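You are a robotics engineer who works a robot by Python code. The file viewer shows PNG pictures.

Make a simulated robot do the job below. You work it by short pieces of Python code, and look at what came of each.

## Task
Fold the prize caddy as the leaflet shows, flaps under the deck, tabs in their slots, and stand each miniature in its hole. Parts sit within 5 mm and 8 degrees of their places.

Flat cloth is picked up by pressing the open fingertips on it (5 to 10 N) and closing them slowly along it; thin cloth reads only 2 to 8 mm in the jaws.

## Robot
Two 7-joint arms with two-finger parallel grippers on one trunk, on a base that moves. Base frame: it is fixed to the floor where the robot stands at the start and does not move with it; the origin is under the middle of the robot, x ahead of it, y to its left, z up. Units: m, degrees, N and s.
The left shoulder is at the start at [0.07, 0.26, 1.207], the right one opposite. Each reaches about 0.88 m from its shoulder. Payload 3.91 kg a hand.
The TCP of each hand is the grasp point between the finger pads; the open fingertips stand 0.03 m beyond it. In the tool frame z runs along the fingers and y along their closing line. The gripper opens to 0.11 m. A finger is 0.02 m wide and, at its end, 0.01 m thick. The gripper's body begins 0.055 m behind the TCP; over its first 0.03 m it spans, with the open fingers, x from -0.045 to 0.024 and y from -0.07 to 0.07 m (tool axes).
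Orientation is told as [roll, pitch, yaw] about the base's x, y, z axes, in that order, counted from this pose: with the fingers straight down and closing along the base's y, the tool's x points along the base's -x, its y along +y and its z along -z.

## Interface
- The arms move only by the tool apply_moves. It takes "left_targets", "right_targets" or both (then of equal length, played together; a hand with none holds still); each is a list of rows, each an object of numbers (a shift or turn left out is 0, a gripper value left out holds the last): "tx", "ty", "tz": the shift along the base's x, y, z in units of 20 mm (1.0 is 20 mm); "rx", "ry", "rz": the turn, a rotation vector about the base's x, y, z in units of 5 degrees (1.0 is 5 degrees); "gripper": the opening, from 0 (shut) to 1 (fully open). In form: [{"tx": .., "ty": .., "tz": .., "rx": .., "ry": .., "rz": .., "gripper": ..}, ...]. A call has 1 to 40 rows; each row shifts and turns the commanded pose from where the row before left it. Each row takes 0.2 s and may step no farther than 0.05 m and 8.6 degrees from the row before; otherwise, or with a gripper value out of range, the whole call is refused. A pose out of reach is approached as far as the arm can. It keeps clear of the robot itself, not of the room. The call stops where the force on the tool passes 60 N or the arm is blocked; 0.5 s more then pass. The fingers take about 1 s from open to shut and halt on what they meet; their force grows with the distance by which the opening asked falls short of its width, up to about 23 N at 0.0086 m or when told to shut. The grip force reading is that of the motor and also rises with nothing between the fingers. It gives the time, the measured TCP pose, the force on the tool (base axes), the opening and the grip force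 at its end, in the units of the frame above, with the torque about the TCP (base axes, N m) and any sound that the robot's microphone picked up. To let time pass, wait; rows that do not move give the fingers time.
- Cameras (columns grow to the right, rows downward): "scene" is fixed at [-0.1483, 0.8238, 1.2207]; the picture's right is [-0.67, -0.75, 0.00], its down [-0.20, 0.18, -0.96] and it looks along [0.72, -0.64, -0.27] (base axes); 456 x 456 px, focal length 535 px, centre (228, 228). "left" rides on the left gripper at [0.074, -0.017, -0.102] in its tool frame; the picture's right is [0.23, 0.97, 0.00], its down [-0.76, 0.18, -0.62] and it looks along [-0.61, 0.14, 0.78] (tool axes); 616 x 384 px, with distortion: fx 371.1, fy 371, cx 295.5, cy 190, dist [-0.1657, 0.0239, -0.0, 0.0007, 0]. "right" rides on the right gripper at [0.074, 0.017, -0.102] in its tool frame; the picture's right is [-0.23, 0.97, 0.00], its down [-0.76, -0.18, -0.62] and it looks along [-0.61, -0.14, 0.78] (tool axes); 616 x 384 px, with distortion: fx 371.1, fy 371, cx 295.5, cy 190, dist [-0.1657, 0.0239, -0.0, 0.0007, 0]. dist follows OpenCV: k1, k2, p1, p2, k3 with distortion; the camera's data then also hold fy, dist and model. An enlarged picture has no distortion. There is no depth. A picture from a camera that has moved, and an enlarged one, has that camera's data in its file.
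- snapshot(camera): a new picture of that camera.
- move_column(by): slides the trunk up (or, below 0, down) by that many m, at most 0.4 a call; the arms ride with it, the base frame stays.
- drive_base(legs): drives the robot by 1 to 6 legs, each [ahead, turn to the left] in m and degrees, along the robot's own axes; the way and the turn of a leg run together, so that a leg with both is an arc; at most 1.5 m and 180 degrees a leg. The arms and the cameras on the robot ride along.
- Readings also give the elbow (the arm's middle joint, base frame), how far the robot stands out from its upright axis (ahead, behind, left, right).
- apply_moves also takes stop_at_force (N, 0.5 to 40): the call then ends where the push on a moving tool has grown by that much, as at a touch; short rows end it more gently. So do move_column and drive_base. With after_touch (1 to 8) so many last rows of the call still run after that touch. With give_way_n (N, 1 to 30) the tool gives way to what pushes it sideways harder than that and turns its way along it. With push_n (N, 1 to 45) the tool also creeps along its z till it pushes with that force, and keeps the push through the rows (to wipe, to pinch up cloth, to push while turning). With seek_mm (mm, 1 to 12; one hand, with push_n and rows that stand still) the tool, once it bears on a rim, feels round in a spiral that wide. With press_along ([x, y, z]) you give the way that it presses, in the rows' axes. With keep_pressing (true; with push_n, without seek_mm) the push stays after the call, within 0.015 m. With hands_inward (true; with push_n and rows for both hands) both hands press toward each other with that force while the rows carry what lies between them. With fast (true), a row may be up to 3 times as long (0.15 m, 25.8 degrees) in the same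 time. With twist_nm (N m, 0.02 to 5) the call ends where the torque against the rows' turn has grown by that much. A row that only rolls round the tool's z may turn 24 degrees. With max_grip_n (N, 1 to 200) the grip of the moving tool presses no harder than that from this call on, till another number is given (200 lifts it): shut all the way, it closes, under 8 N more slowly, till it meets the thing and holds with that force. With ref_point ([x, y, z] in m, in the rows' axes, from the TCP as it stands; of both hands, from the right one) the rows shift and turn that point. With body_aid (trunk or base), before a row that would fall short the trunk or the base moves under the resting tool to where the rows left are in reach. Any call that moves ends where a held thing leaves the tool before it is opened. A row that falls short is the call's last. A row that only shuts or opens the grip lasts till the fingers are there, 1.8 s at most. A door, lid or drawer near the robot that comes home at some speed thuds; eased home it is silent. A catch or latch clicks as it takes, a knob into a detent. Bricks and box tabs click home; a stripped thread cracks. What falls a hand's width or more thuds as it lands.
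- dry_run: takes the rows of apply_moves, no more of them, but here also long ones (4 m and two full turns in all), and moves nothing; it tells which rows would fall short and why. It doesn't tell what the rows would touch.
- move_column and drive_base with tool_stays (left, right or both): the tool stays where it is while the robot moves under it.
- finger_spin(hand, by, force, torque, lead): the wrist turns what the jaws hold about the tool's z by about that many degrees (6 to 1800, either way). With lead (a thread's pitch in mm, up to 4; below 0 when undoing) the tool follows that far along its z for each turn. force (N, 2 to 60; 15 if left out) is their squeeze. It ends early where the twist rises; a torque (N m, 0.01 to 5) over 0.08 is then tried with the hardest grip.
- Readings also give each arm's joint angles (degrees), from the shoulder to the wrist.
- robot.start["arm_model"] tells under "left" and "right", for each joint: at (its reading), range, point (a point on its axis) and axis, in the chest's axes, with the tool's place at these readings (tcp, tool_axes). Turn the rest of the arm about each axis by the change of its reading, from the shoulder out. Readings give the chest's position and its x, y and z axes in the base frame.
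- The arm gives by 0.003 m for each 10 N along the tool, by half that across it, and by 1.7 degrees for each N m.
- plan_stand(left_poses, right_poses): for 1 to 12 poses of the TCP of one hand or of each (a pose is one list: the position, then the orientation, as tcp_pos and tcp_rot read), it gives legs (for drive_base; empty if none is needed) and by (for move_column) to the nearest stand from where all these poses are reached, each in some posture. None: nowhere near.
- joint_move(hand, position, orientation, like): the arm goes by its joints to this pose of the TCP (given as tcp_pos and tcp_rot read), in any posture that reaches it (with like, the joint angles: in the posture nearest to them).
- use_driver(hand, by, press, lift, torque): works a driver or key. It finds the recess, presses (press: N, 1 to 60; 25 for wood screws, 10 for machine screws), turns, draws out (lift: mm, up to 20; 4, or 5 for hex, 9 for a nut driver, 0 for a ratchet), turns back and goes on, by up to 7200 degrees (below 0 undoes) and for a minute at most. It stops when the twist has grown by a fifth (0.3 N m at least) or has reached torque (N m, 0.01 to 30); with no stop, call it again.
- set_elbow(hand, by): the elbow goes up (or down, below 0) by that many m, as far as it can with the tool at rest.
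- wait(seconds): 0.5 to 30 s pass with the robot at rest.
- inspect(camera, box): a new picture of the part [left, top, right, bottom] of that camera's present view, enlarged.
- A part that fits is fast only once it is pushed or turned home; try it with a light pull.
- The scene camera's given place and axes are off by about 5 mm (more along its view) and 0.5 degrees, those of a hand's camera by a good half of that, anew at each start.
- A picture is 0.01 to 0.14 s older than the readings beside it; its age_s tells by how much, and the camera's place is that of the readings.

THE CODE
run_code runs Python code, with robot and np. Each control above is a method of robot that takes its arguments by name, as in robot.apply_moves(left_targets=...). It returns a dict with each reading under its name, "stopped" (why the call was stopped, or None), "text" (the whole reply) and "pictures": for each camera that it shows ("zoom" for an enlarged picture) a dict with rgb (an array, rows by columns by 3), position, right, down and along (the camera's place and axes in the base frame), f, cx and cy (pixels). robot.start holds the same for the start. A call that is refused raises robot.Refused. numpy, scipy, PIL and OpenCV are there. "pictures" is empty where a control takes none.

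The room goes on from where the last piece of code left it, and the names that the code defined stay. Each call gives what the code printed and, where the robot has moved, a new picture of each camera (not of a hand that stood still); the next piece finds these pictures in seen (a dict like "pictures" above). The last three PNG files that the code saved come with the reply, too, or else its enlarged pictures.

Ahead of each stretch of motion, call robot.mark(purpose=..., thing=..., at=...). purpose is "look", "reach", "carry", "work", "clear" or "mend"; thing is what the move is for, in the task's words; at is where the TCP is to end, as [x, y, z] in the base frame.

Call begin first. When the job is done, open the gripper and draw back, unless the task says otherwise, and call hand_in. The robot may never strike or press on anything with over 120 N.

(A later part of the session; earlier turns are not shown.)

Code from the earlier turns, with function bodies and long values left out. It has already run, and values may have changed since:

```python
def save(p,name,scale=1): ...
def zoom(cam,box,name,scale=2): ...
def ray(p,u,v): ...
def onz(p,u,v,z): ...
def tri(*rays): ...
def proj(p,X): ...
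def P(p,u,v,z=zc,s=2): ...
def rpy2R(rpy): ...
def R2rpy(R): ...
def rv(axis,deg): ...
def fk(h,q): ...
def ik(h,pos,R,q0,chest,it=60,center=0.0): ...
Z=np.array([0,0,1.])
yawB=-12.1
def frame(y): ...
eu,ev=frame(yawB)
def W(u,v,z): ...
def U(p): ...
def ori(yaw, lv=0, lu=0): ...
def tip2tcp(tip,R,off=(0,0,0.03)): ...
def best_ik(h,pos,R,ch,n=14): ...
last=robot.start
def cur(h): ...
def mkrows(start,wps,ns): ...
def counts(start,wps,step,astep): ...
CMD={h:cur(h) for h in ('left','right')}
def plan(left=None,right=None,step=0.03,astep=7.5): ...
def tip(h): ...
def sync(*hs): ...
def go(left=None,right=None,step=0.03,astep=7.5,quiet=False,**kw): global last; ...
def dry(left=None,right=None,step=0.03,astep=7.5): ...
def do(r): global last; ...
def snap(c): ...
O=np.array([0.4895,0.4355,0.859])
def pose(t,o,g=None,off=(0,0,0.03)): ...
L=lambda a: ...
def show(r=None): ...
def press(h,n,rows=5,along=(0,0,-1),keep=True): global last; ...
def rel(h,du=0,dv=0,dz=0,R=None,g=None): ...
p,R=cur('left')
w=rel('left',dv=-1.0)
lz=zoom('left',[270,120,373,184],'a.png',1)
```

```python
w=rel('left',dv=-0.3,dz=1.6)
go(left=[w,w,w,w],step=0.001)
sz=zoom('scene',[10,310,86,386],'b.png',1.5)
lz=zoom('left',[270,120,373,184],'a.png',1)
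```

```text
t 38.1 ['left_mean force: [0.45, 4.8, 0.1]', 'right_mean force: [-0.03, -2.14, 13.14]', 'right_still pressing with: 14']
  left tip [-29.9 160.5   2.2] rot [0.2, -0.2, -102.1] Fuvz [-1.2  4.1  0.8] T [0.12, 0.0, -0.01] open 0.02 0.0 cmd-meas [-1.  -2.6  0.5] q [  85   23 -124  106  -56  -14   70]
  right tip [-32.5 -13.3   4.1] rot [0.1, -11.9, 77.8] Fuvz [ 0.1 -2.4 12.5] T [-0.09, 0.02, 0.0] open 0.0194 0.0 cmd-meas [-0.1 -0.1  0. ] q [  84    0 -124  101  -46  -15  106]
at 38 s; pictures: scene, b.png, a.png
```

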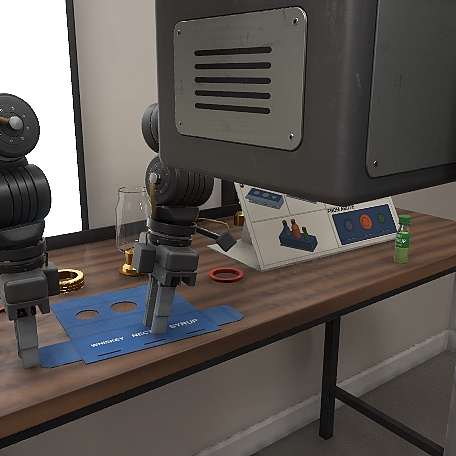

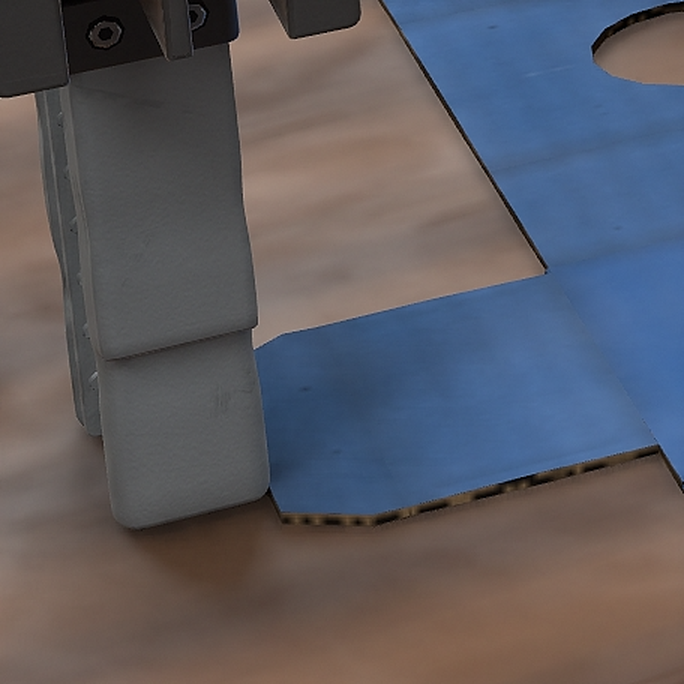

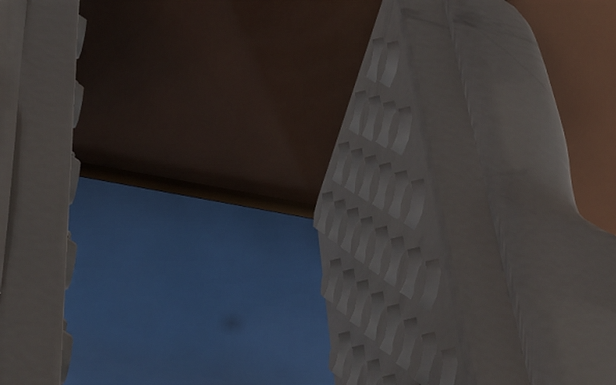

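```python
C0=CMD['left'][0].copy();RL=CMD['left'][1].copy()
def at0(dv,dz): return (C0+(ev*dv+Z*dz)/1000,RL)
ws=[at0(-(52-np.sqrt(52**2-z*z))-0.03*z,z) for z in (1,2.5,4.5,7,10)]
go(left=ws+[ws[-1]]*3,step=0.004)
sz=zoom('scene',[10,310,86,386],'b.png',2)
lz=zoom('left',[230,90,390,210],'a.png',1)
```

```text
t 39.8 ['left_mean force: [0.34, -0.21, 0.4]', 'right_mean force: [-0.26, -1.4, 13.35]', 'right_still pressing with: 14']
  left tip [-30.4 157.7  11.3] rot [0.3, -0.5, -102.3] Fuvz [ 0.4  0.6 -0.8] T [-0.01, 0.0, 0.02] open 0.0202 0.0 cmd-meas [-0.5 -1.3  1.4] q [  86   24 -123  107  -57  -13   71]
  right tip [-32.6 -13.3   4.2] rot [0.1, -12.0, 77.8] Fuvz [-0.2 -1.5 14. ] T [-0.06, 0.03, -0.01] open 0.0194 0.0 cmd-meas [ 0.  -0.1  0. ] q [  84    0 -123  101  -46  -15  106]
at 40 s; pictures: scene, left, b.png, a.png
```

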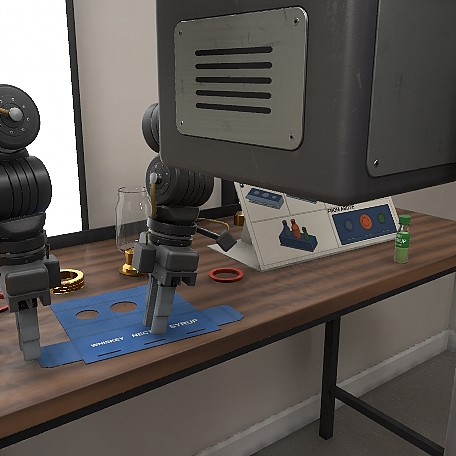

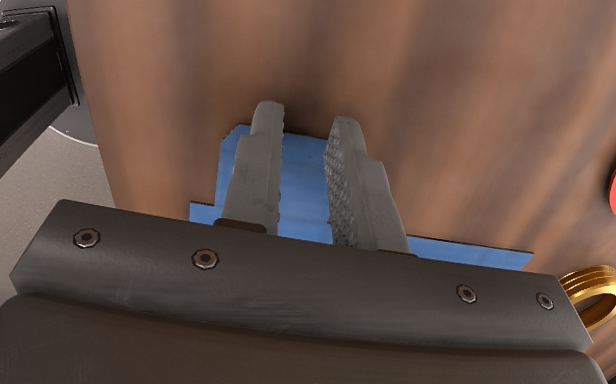

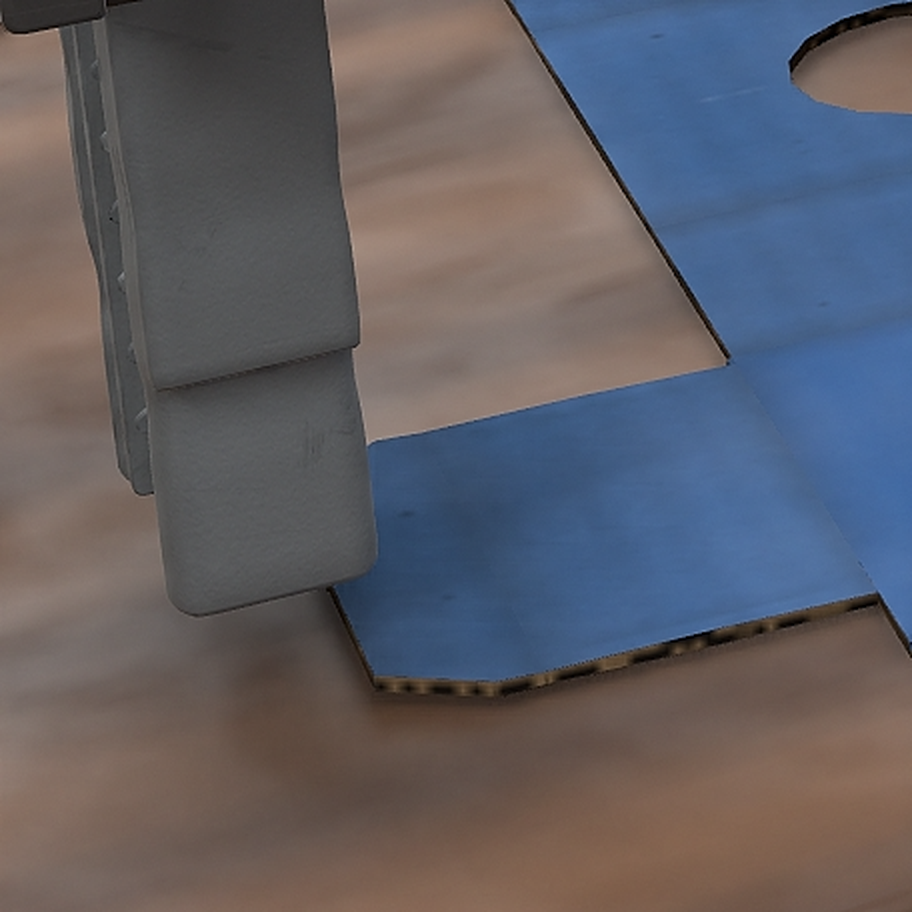

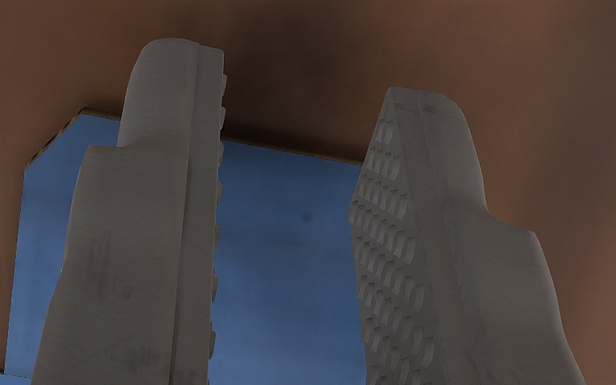

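```python
robot.mark(purpose='mend',thing='left end wall of the caddy (take its edge again)',at=L(at0(0,0)[0]))
go(left=[at0(3.8,6),at0(3.8,1.5),at0(3.5,-0.5),at0(1.5,-0.3),at0(-0.3,-0.2),at0(-0.3,-0.2),at0(-0.3,-0.2),at0(-0.3,-0.2)],step=0.008)
sz=zoom('scene',[10,310,86,386],'b.png',1.5)
lz=zoom('left',[270,120,373,184],'a.png',1)
```

```text
t 41.5 ['left_mean force: [1.07, 3.0, 0.05]', 'right_mean force: [-0.36, -2.12, 13.42]', 'right_still pressing with: 14']
  left tip [-30.1 160.8   2.1] rot [0.3, -0.4, -102.2] Fuvz [0.6 3.3 0.9] T [0.09, 0.0, 0.01] open 0.0202 0.2 cmd-meas [-0.8 -3.4  0.4] q [  85   23 -123  106  -56  -14   70]
  right tip [-32.5 -13.3   4.1] rot [0.1, -11.9, 77.8] Fuvz [ 1.  -1.1 14. ] T [-0.08, 0.06, -0.01] open 0.0194 0.0 cmd-meas [-0.1 -0.1  0. ] q [  84    0 -123  101  -46  -15  106]
at 42 s; pictures: scene, left, b.png, a.png
```

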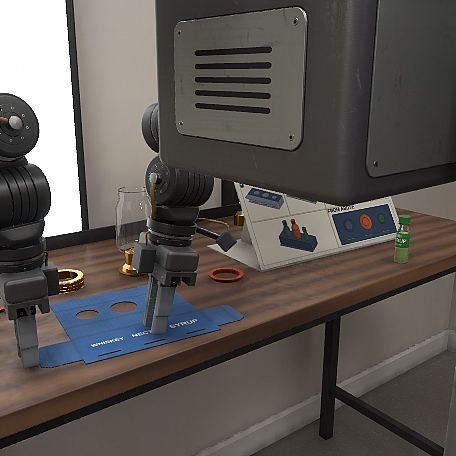

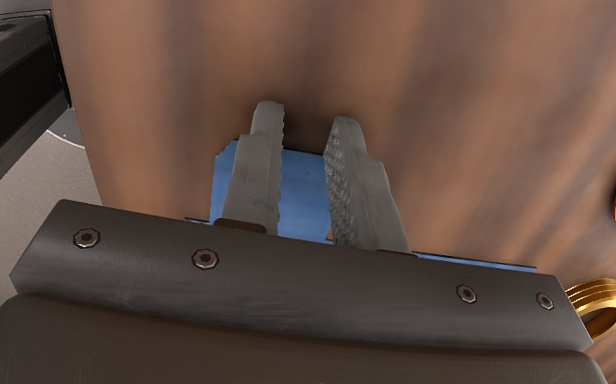

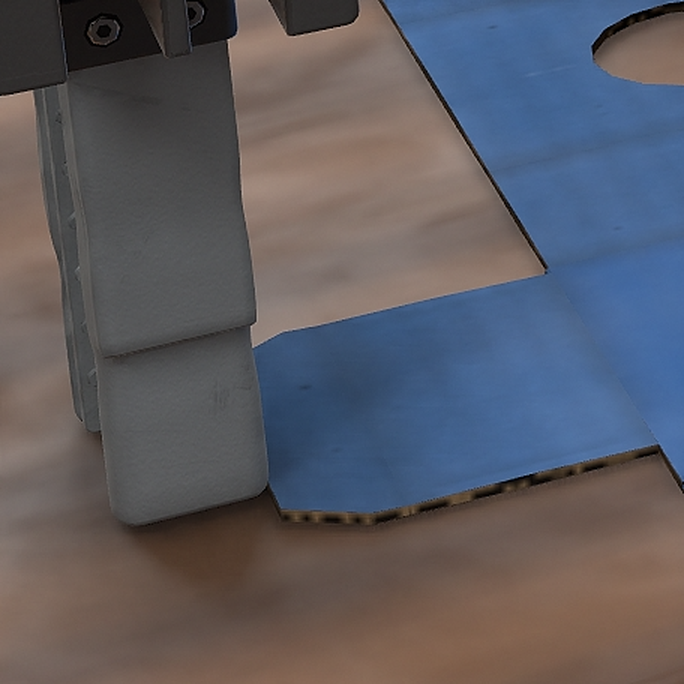

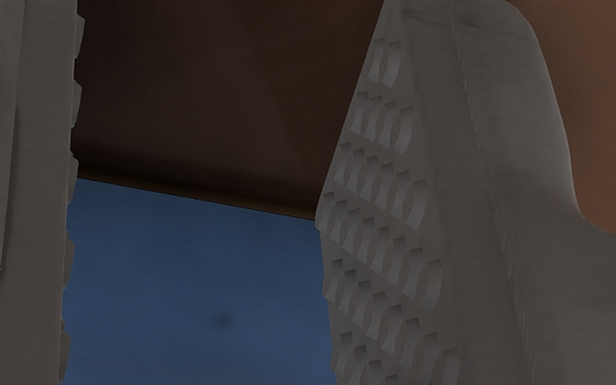

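```python
robot.mark(purpose='work',thing='left end wall of the caddy (fold it up)',at=L(pose((-31,100,22),(-90,0))[0]))
go(left=[at0(-0.9,-1.2),at0(-1.3,0.5),at0(-1.5,3)],step=0.008)
sz=zoom('scene',[10,310,86,386],'b.png',2)
lz=zoom('left',[270,120,373,184],'a.png',2)
```

```text
t 42.6 ['right_still pressing with: 14']
  left tip [-30.1 161.    4.6] rot [0.1, 0.1, -101.9] Fuvz [ 0.4  6.5 -0.2] T [0.17, -0.02, -0.01] open 0.0203 0.7 cmd-meas [-0.9 -4.5  1.1] q [  85   23 -123  106  -57  -14   71]
  right tip [-32.5 -13.3   4. ] rot [0.1, -11.9, 77.8] Fuvz [-0.2 -3.3 13. ] T [-0.13, 0.05, 0.02] open 0.0194 0.0 cmd-meas [-0.1 -0.1  0.1] q [  84    0 -124  101  -46  -15  106]
at 43 s; pictures: scene, left, b.png, a.png
```

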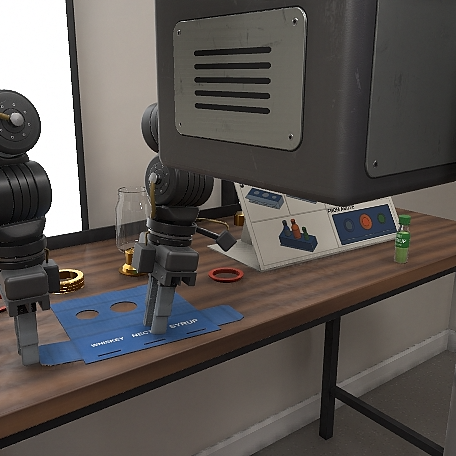

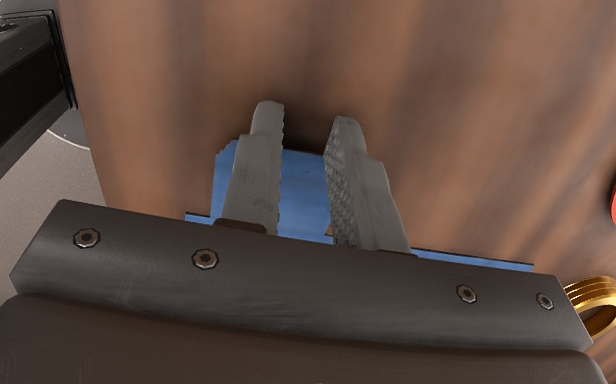

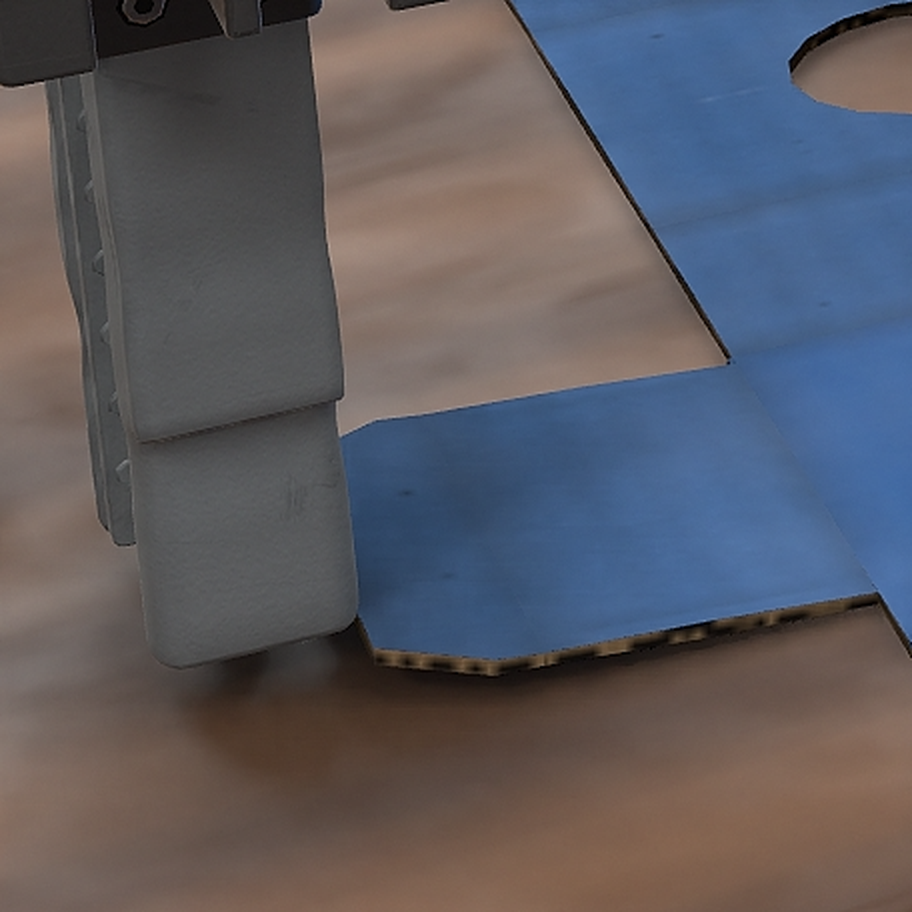

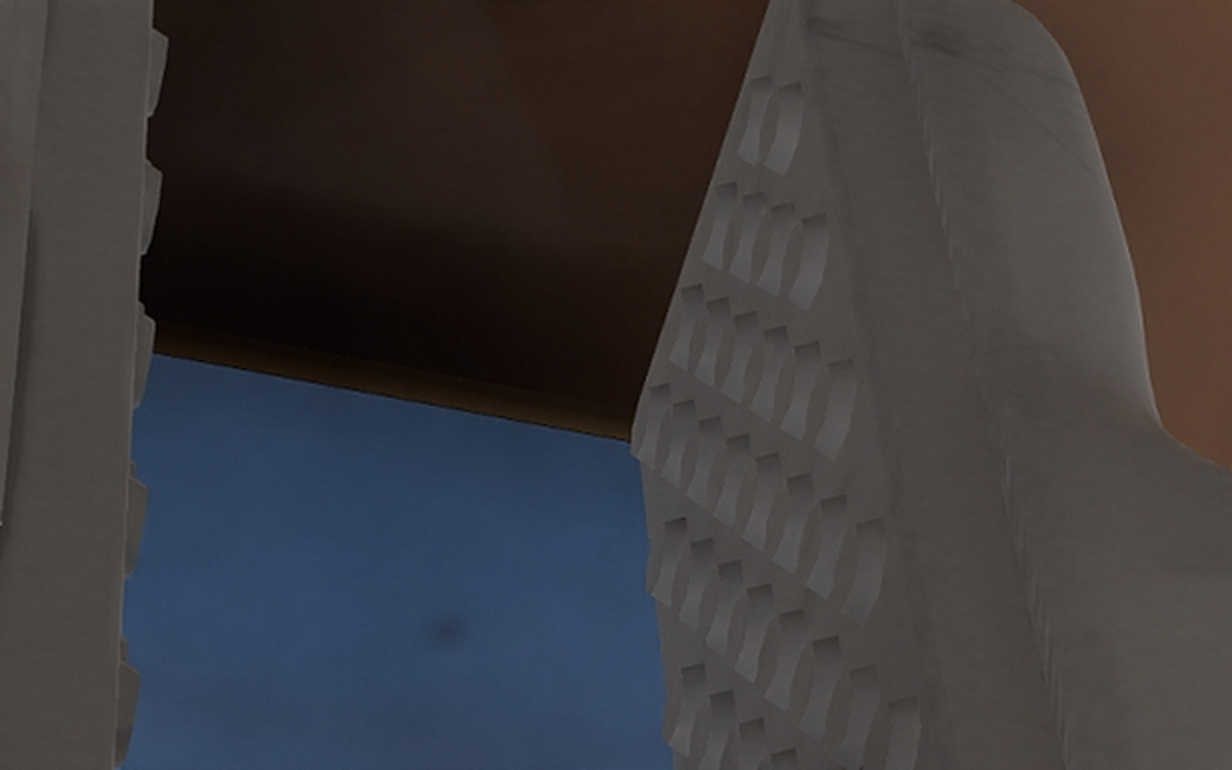

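```python
def arc(z,ex=0): 
    h=z+1.7; return at0(-1.5-(52-np.sqrt(52**2-h*h)-0.21)-ex,z)
go(left=[arc(5),arc(7.5),arc(10)],step=0.008)
sz=zoom('scene',[10,310,86,386],'b.png',2)
lz=zoom('left',[270,120,373,184],'a.png',2)
```

```text
t 43.5 ['right_still pressing with: 14']
  left tip [-29.2 155.2  12.2] rot [0.0, -0.4, -102.2] Fuvz [-0.2  0.4  0.2] T [0.0, -0.03, 0.01] open 0.0202 0.1 cmd-meas [-1.8 -0.1  0.5] q [  86   23 -122  107  -58  -13   71]
  right tip [-32.5 -13.4   4.2] rot [0.1, -12.0, 77.8] Fuvz [ 0.2 -1.7 13.7] T [-0.1, 0.0, 0.03] open 0.0194 0.0 cmd-meas [0. 0. 0.] q [  84    0 -123  101  -46  -15  106]
at 43 s; pictures: scene, left, b.png, a.png
```

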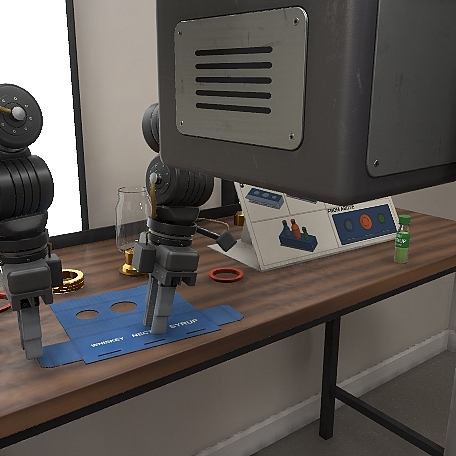

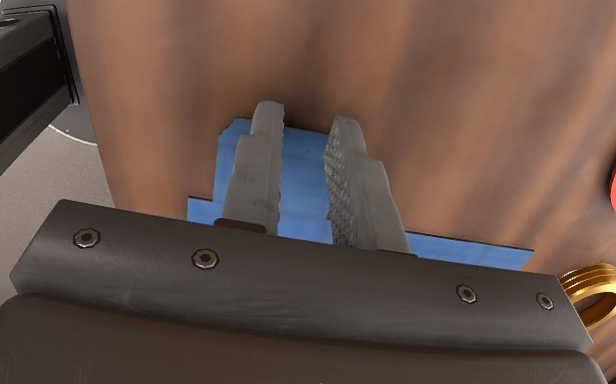

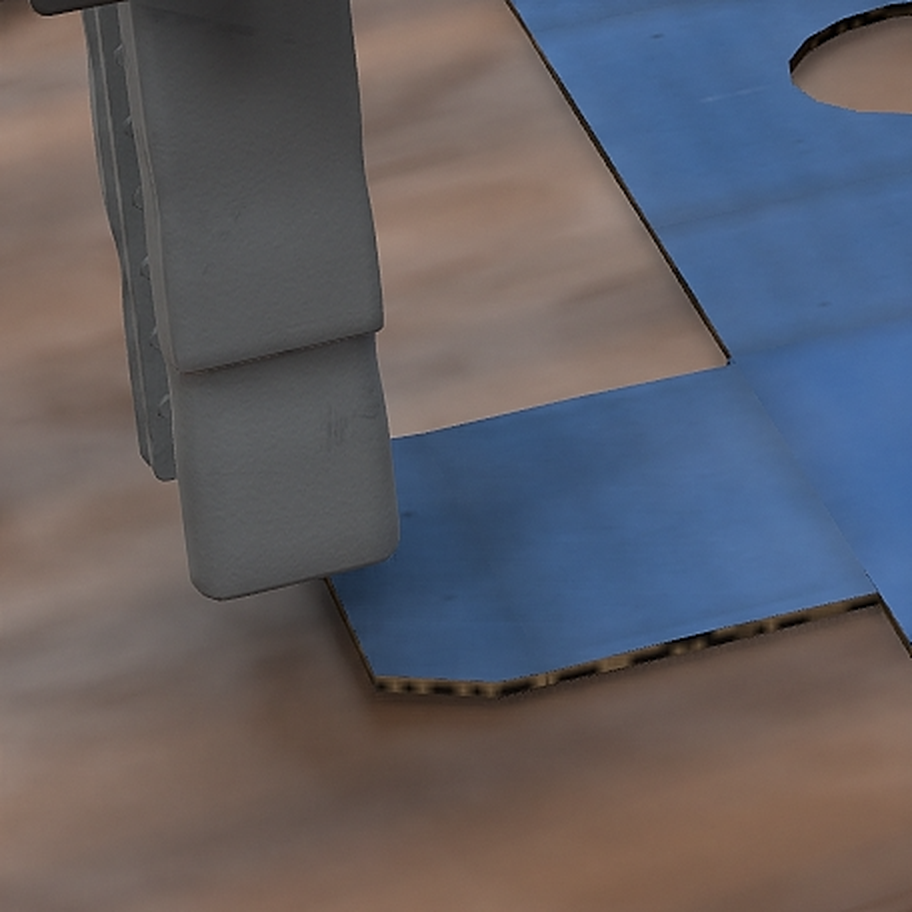

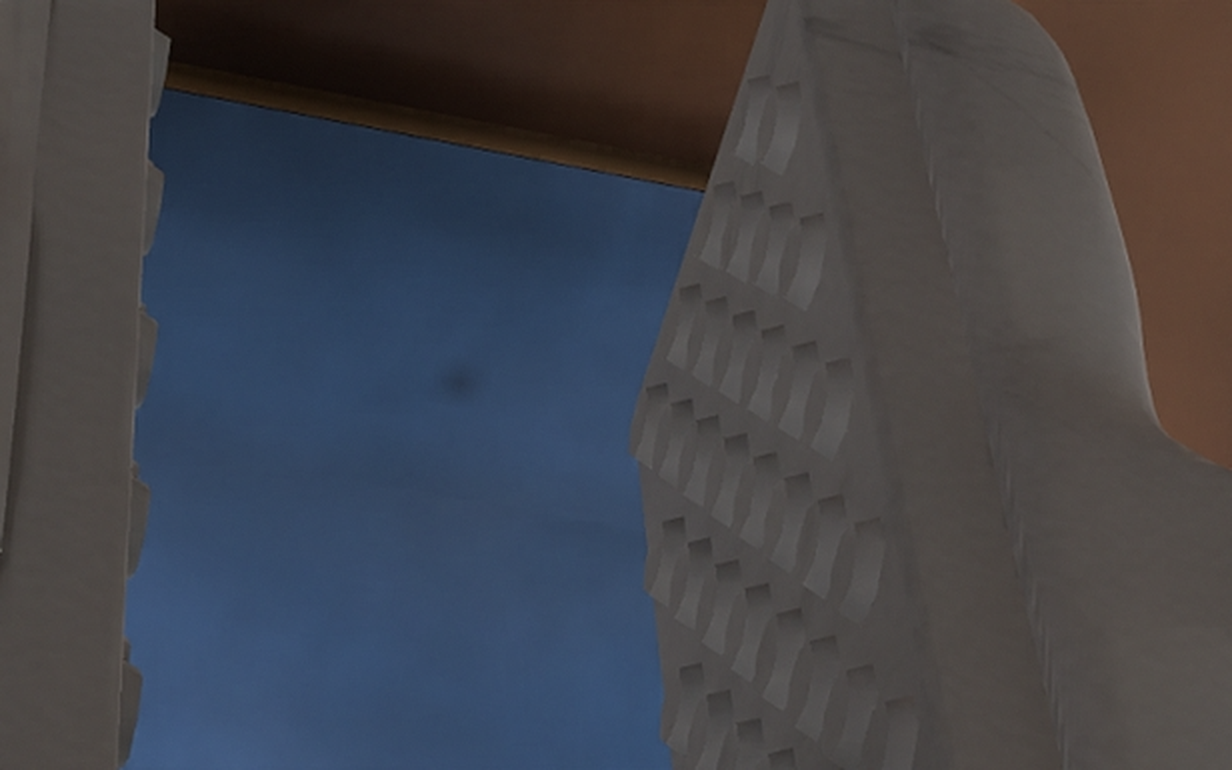

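```python
yawT=-4.0; tu,tv=frame(yawT); E0=np.array([0.3865,0.425,0.859])
t0=tip('right'); d_now=(t0-E0)@tu; print('hold point behind edge',d_now)
shift=-(d_now-0.0055)*tu
Rn=rv(Z,8.1)@CMD['right'][1]
tgt=(tip2tcp(t0+shift,Rn),Rn)
dry(right=[tgt],step=0.006)
robot.mark(purpose='work',thing='prize caddy (slide it to the table edge)',at=L(tgt[0]))
go(right=[tgt],step=0.007,push_n=9,press_along=[0,0,-1],keep_pressing=True)
sz=zoom('scene',[60,250,300,420],'b.png',2)
```

```text
hold point behind edge 0.06790688586460601
11 rows: every row is in reach
t 45.7 ['right_still pressing with: 9']
  left tip [-28.4 156.   10.8] rot [-0.1, -0.5, -102.2] Fuvz [ 0.  -0.1  0. ] T [0.02, 0.0, 0.0] open 0.0202 0.1 cmd-meas [-2.7 -0.9  1.9] q [  86   23 -122  107  -58  -13   71]
  right tip [-91.5 -23.    4. ] rot [-0.1, -12.1, 85.4] Fuvz [3.2 0.3 8. ] T [-0.05, -0.06, 0.03] open 0.0195 0.1 cmd-meas [ 0. -0.  0.] q [  83   -2 -124  110  -48  -22  107]
at 46 s; pictures: scene, right, b.png
```

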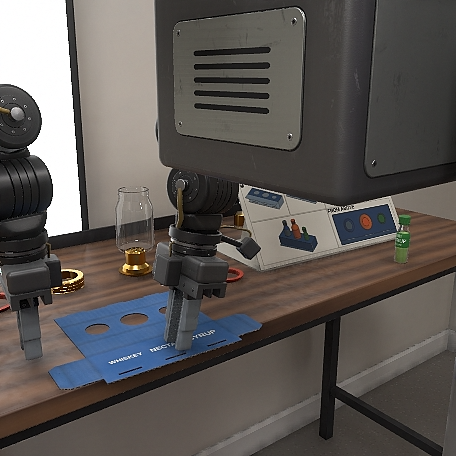

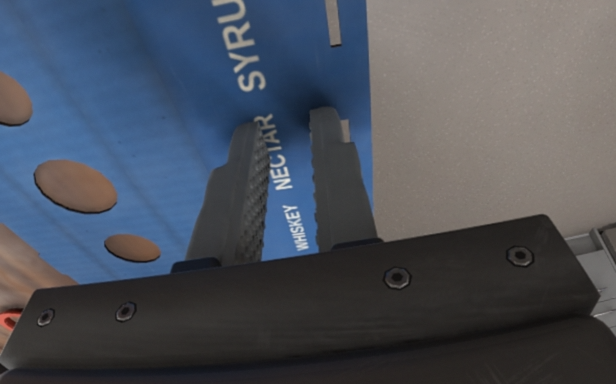

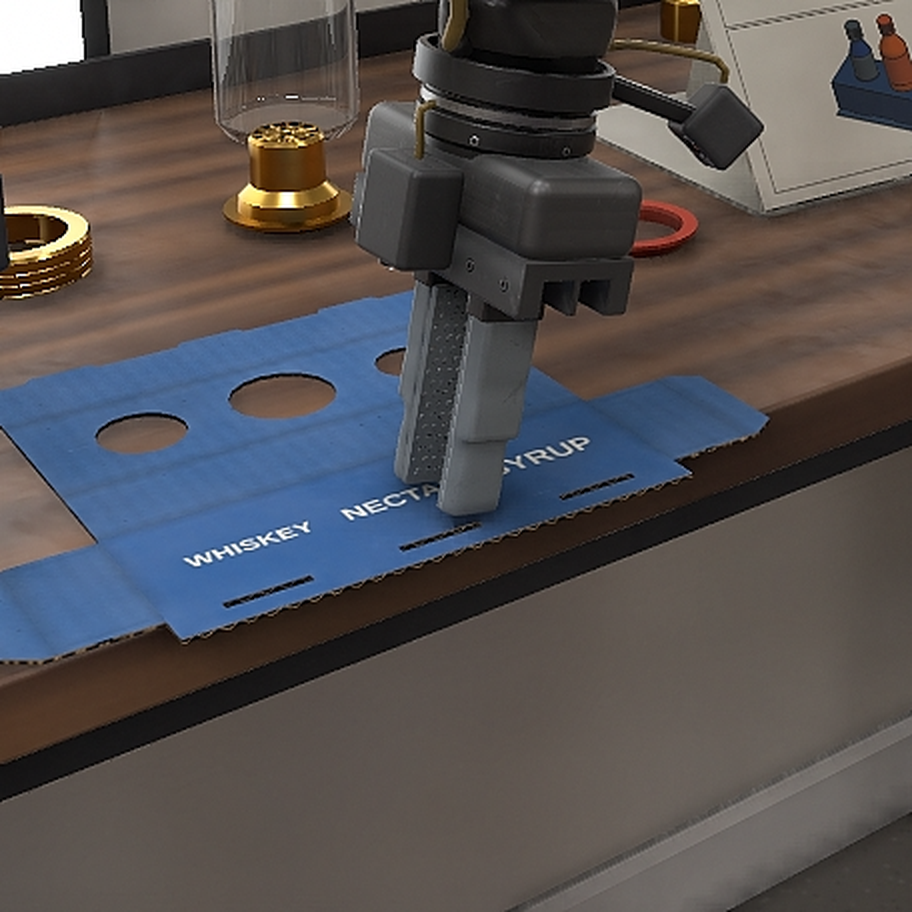

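```python
sa2=zoom('scene',[40,305,150,415],'a.png')
sb2=zoom('scene',[170,275,280,385],'b.png')
lz=zoom('left',[60,0,616,280],'c.png')
```

```text
at 46 s; pictures: a.png, b.png, c.png
```

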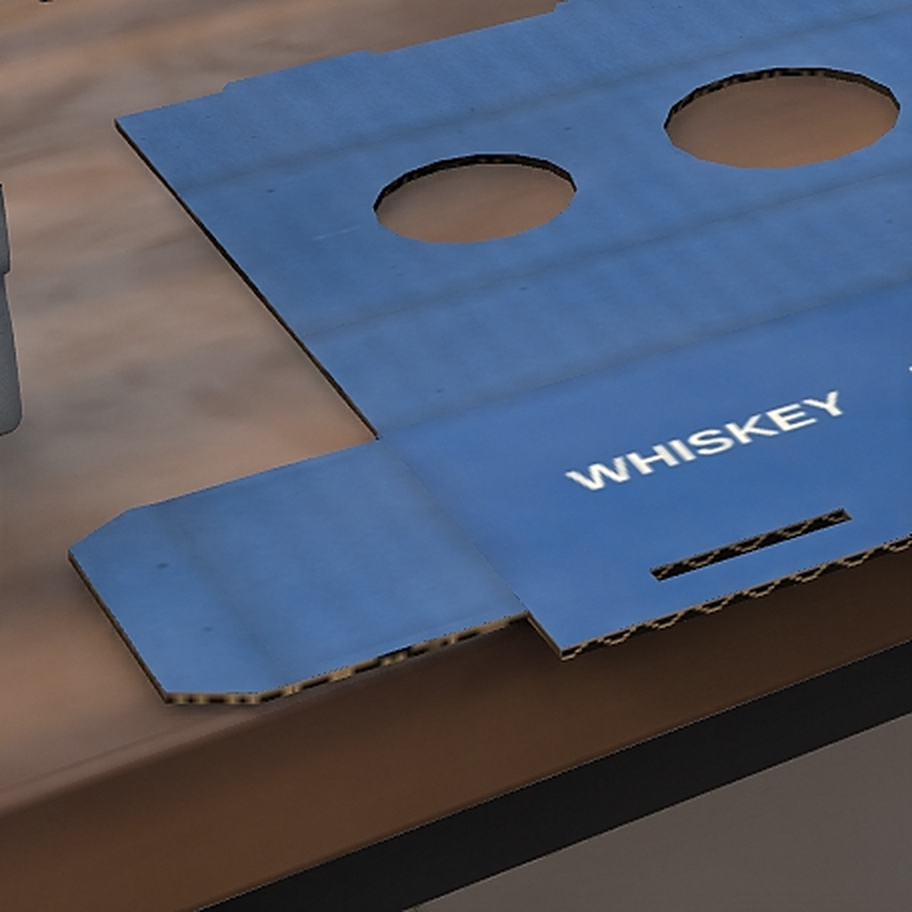

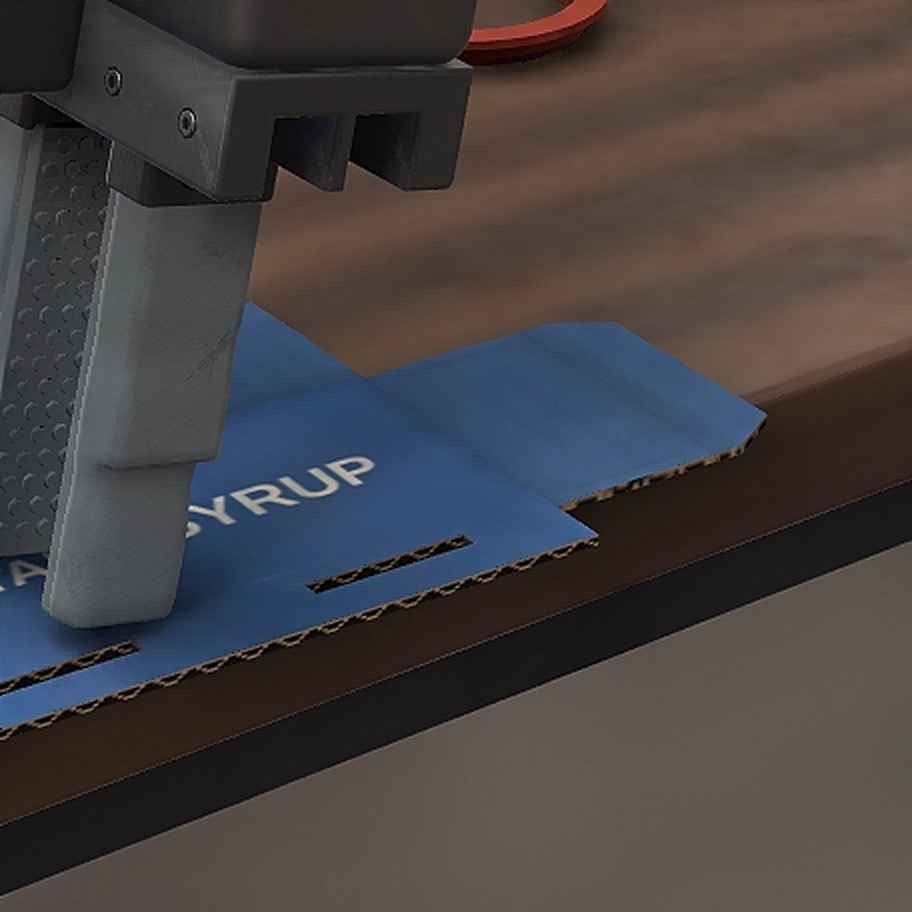

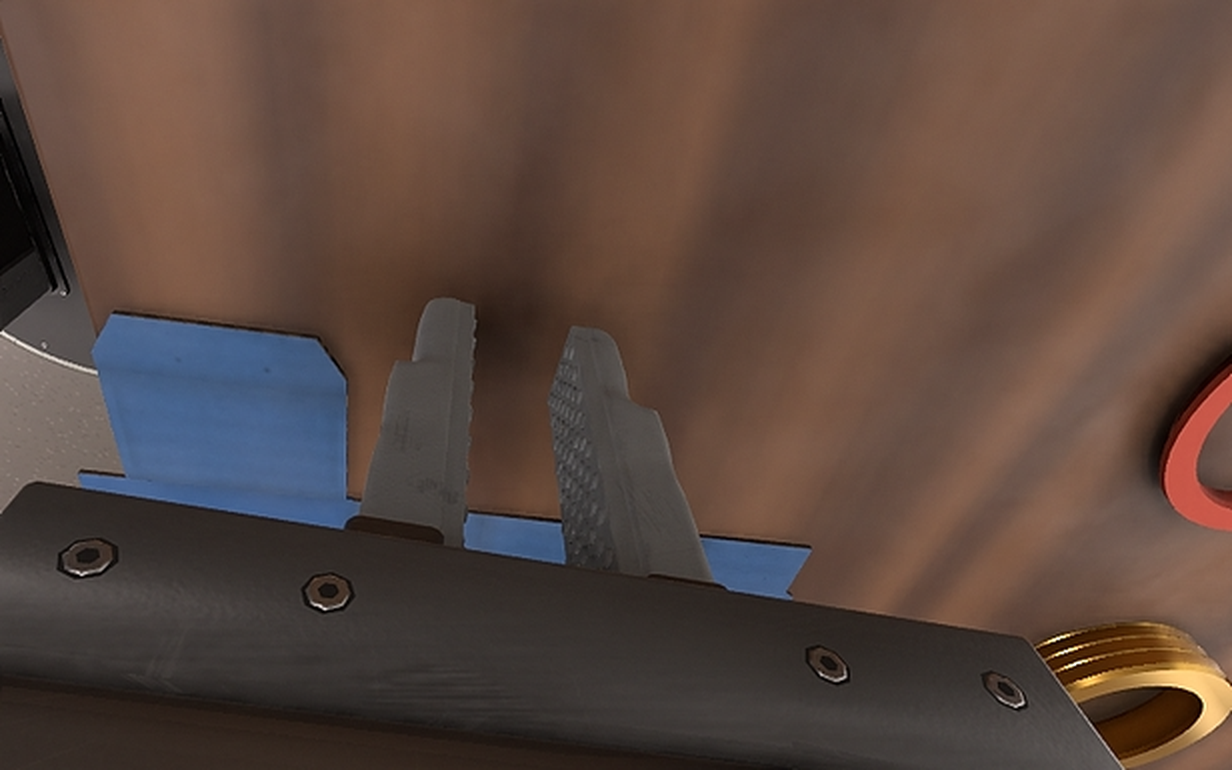

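```python
MOD={'farL':(139.5,100.4),'farR':(139.5,-100.4),'c1L':(0,100.4),'c1R':(0,-100.4),'hingeL_front':(-61.5,100.4),'hingeR_front':(-61.5,-100.4),'frontL':(-74,100.4),'frontR':(-74,-100.4),'slotL_a':(-61.2,81),'slotL_c':(-64.6,49),'slotR_a':(-61.2,-49),'slotR_c':(-64.6,-81)}
def fit2(d):
    a=np.array([MOD[k] for k in d])/1000;b=np.array([v[:2] for v in d.values()])
    ac,bc=a-a.mean(0),b-b.mean(0);th=np.arctan2((ac[:,0]*bc[:,1]-ac[:,1]*bc[:,0]).sum(),(ac*bc).sum())
    M=np.array([[np.cos(th),-np.sin(th)],[np.sin(th),np.cos(th)]]);o=b.mean(0)-M@a.mean(0)
    print('fit',o,np.degrees(th),'res',np.round(np.linalg.norm(a@M.T+o-b,axis=1)*1000,1));return o,np.degrees(th)
def setframe(o,y):
    global O,yawB,eu,ev
    O=np.array([o[0],o[1],0.859]);yawB=y;eu,ev=frame(y)
A2={'farL':(115,119),'c1L':(378,439),'hingeL_front':(526,611),'frontL':(562,650),'slotL_a':(649,571),'slotL_c':(852,518)}
B2={'c1R':(366,378),'hingeR_front':(558,507),'frontR':(598,537),'slotR_a':(304,584),'slotR_c':(474,543)}
setframe(*fit2({**{k:P(sa2,*v) for k,v in A2.items()},**{k:P(sb2,*v) for k,v in B2.items()}}))
fit2({k:P(lz,*v) for k,v in {'frontL':(79,474),'farL':(811,548),'c1L':(347,499),'hingeL_front':(126,479)}.items()})
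print('edge scene',[U(P(p,*v,z=0.858)) for p,v in ((sa2,(0,812)),(sa2,(300,702)),(sb2,(910,342)),(sb2,(780,392)))])
print('edge left',[U(P(lz,*v,z=0.858)) for v in ((3,45),(93,320))],U(P(lz,93,352)),U(P(lz,113,316)))
print('E0',U(E0+tv*0.15),U(E0),U(E0-tv*0.15))
show()
```

```text
fit [0.4376 0.4423] -7.695750143406242 res [1.5 0.9 0.2 0.5 0.1 0.2 0.5 0.5 0.7 1.  0.4]
fit [0.4426 0.4426] -6.847857308759412 res [2.3 4.1 0.6 2. ]
edge scene [array([-64.8, 178.7,  -1. ]), array([-61.5, 135.1,  -1. ]), array([ -39.7, -197.6,   -1. ]), array([ -42.9, -164.1,   -1. ])]
edge left [array([-60.3, 201.6,  -1. ]), array([-56.2, 146.7,  -1. ])] [-56.3 139.9   2. ] [-49.8 150.3   2. ]
E0 [-58.  125.7   0. ] [-48.3 -23.9   0. ] [ -38.6 -173.6    0. ]
t 45.7 ['right_still pressing with: 9']
  left tip [ 36.  157.9  10.8] rot [-0.1, -0.5, -102.2] Fuvz [ 0.  -0.1  0. ] T [0.02, 0.0, 0.0] open 0.0202 0.1 cmd-meas [-2.7 -0.7  1.9] q [  86   23 -122  107  -58  -13   71]
  right tip [-40.6 -15.7   4. ] rot [-0.1, -12.1, 85.4] Fuvz [3.2 0.  8. ] T [-0.05, -0.06, 0.03] open 0.0195 0.1 cmd-meas [0. 0. 0.] q [  83   -2 -124  110  -48  -22  107]
at 46 s; pictures: none, as the robot has not moved
```

```python
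sync('left')
robot.mark(purpose='reach',thing='prize caddy floor (hold it down)',at=L(pose((-27,68,5),(-90,12))[0]))
ws=[pose((10,120,22),(-90,6)),pose((-27,68,12),(-90,12))]
go(left=ws,step=0.025,quiet=True)
go(left=[rel('left',dz=-12)],step=0.003,stop_at_force=3)
robot.mark(purpose='work',thing='prize caddy (slide it to the table edge)',at=L(rel('left',du=-20)[0]))
wl=rel('left',du=-20.3,R=rv(Z,3.6)@CMD['left'][1]);wr=rel('right',du=-14.5,R=rv(Z,0.6)@CMD['right'][1])
go(left=[CMD['left']]*3+[wl],right=[CMD['right']]*3+[wr],step=0.005,push_n=9,press_along=[0,0,-1],keep_pressing=True)
sa2=zoom('scene',[55,310,165,420],'a.png')
sb2=zoom('scene',[170,275,280,385],'b.png')
```

```text
t 49.0 ['right_still pressing with: 9', "stopped in row 4 (left hand): the force on the tool changed by as much as was asked; the commanded pose now lies on the row's line, as far along as the tool got"]
  left tip [-29.2  68.9   5.8] rot [0.1, -11.9, -97.6] Fuvz [-0.7 -1.   1.7] T [0.01, -0.02, 0.0] open 0.0201 0.1 cmd-meas [-0.  0.  0.] q [  79   21 -118  116  -52  -22   82]
  right tip [-42.3 -14.4   4.7] rot [-0.2, -12.0, 86.0] Fuvz [ 2.7 -0.6  9.8] T [-0.06, -0.08, 0.03] open 0.0195 0.1 cmd-meas [ 1.7 -1.3 -0.7] q [  82   -2 -124  109  -48  -22  106]
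t 50.9 ['left_still pressing with: 9', 'right_still pressing with: 9']
  left tip [-44.4  67.6   4.8] rot [0.6, -12.2, -94.2] Fuvz [4.  0.9 7.2] T [0.05, -0.11, 0.01] open 0.0196 0.0 cmd-meas [ 0. -0.  0.] q [  78   22 -118  120  -52  -27   88]
  right tip [-55.4 -14.5   5. ] rot [-0.3, -12.2, 86.2] Fuvz [ 3.9 -1.6  8.9] T [-0.08, -0.09, 0.04] open 0.0194 0.0 cmd-meas [0. 0. 0.] q [  82   -2 -124  111  -49  -24  108]
at 51 s; pictures: scene, right, left, a.png, b.png
```

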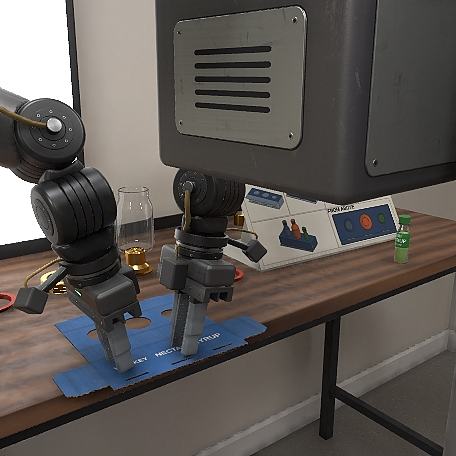

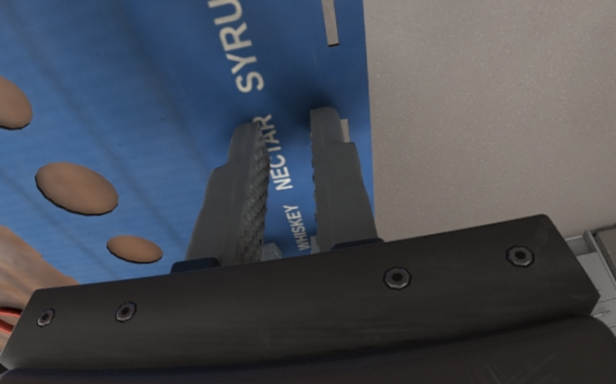

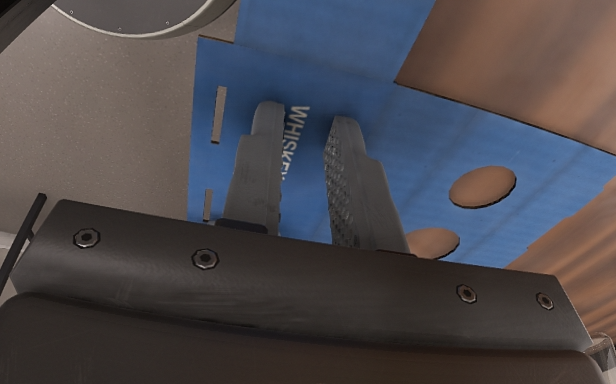

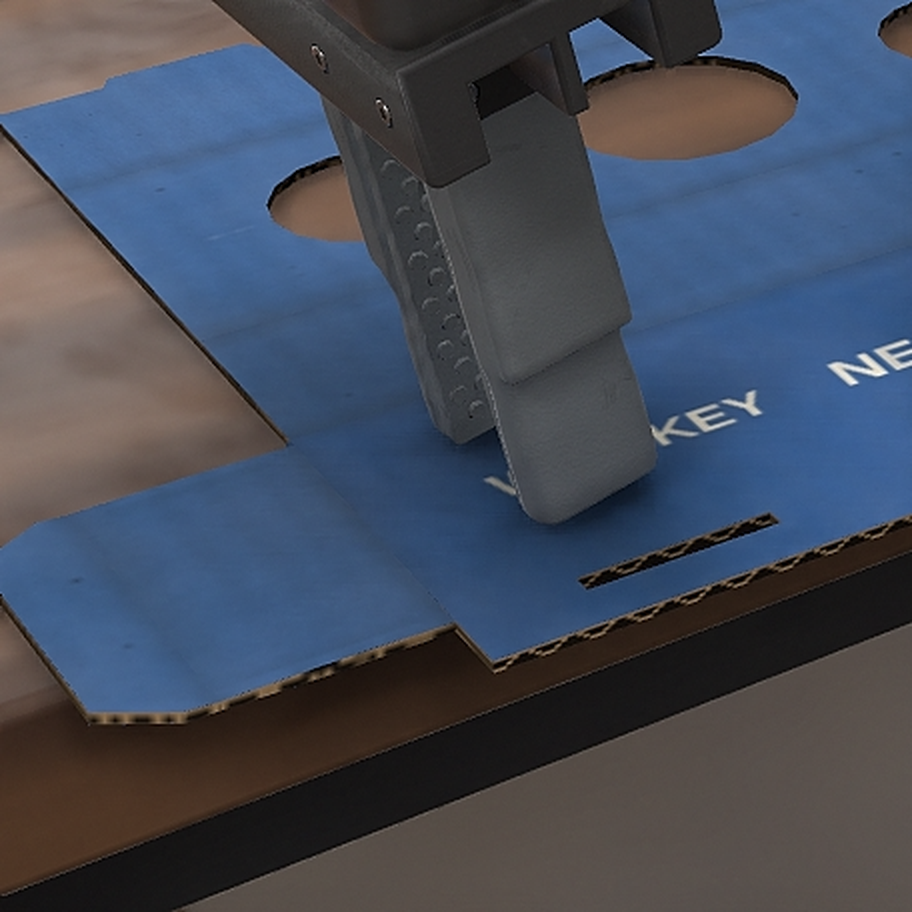

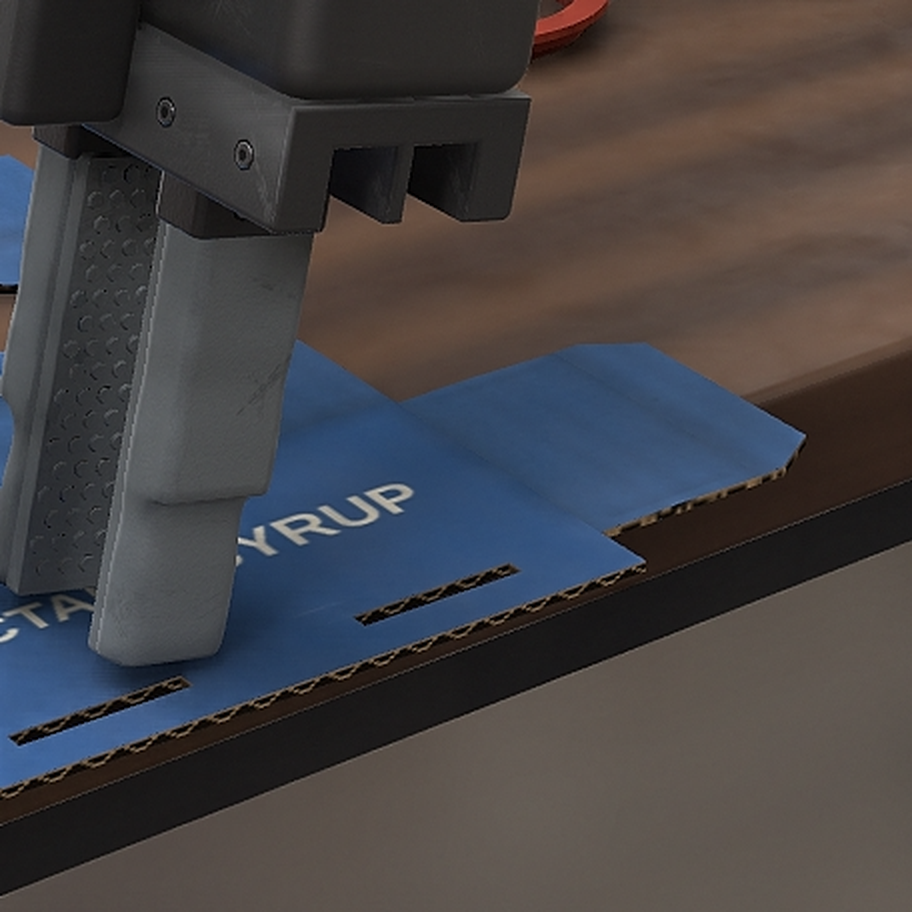

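```python
st3=last
lz3=zoom('left',[170,0,540,270],'a.png')
rz3=zoom('right',[0,0,400,280],'b.png')
rzf=zoom('right',[205,85,365,205],'c.png')
```

```text
at 51 s; pictures: a.png, b.png, c.png
```

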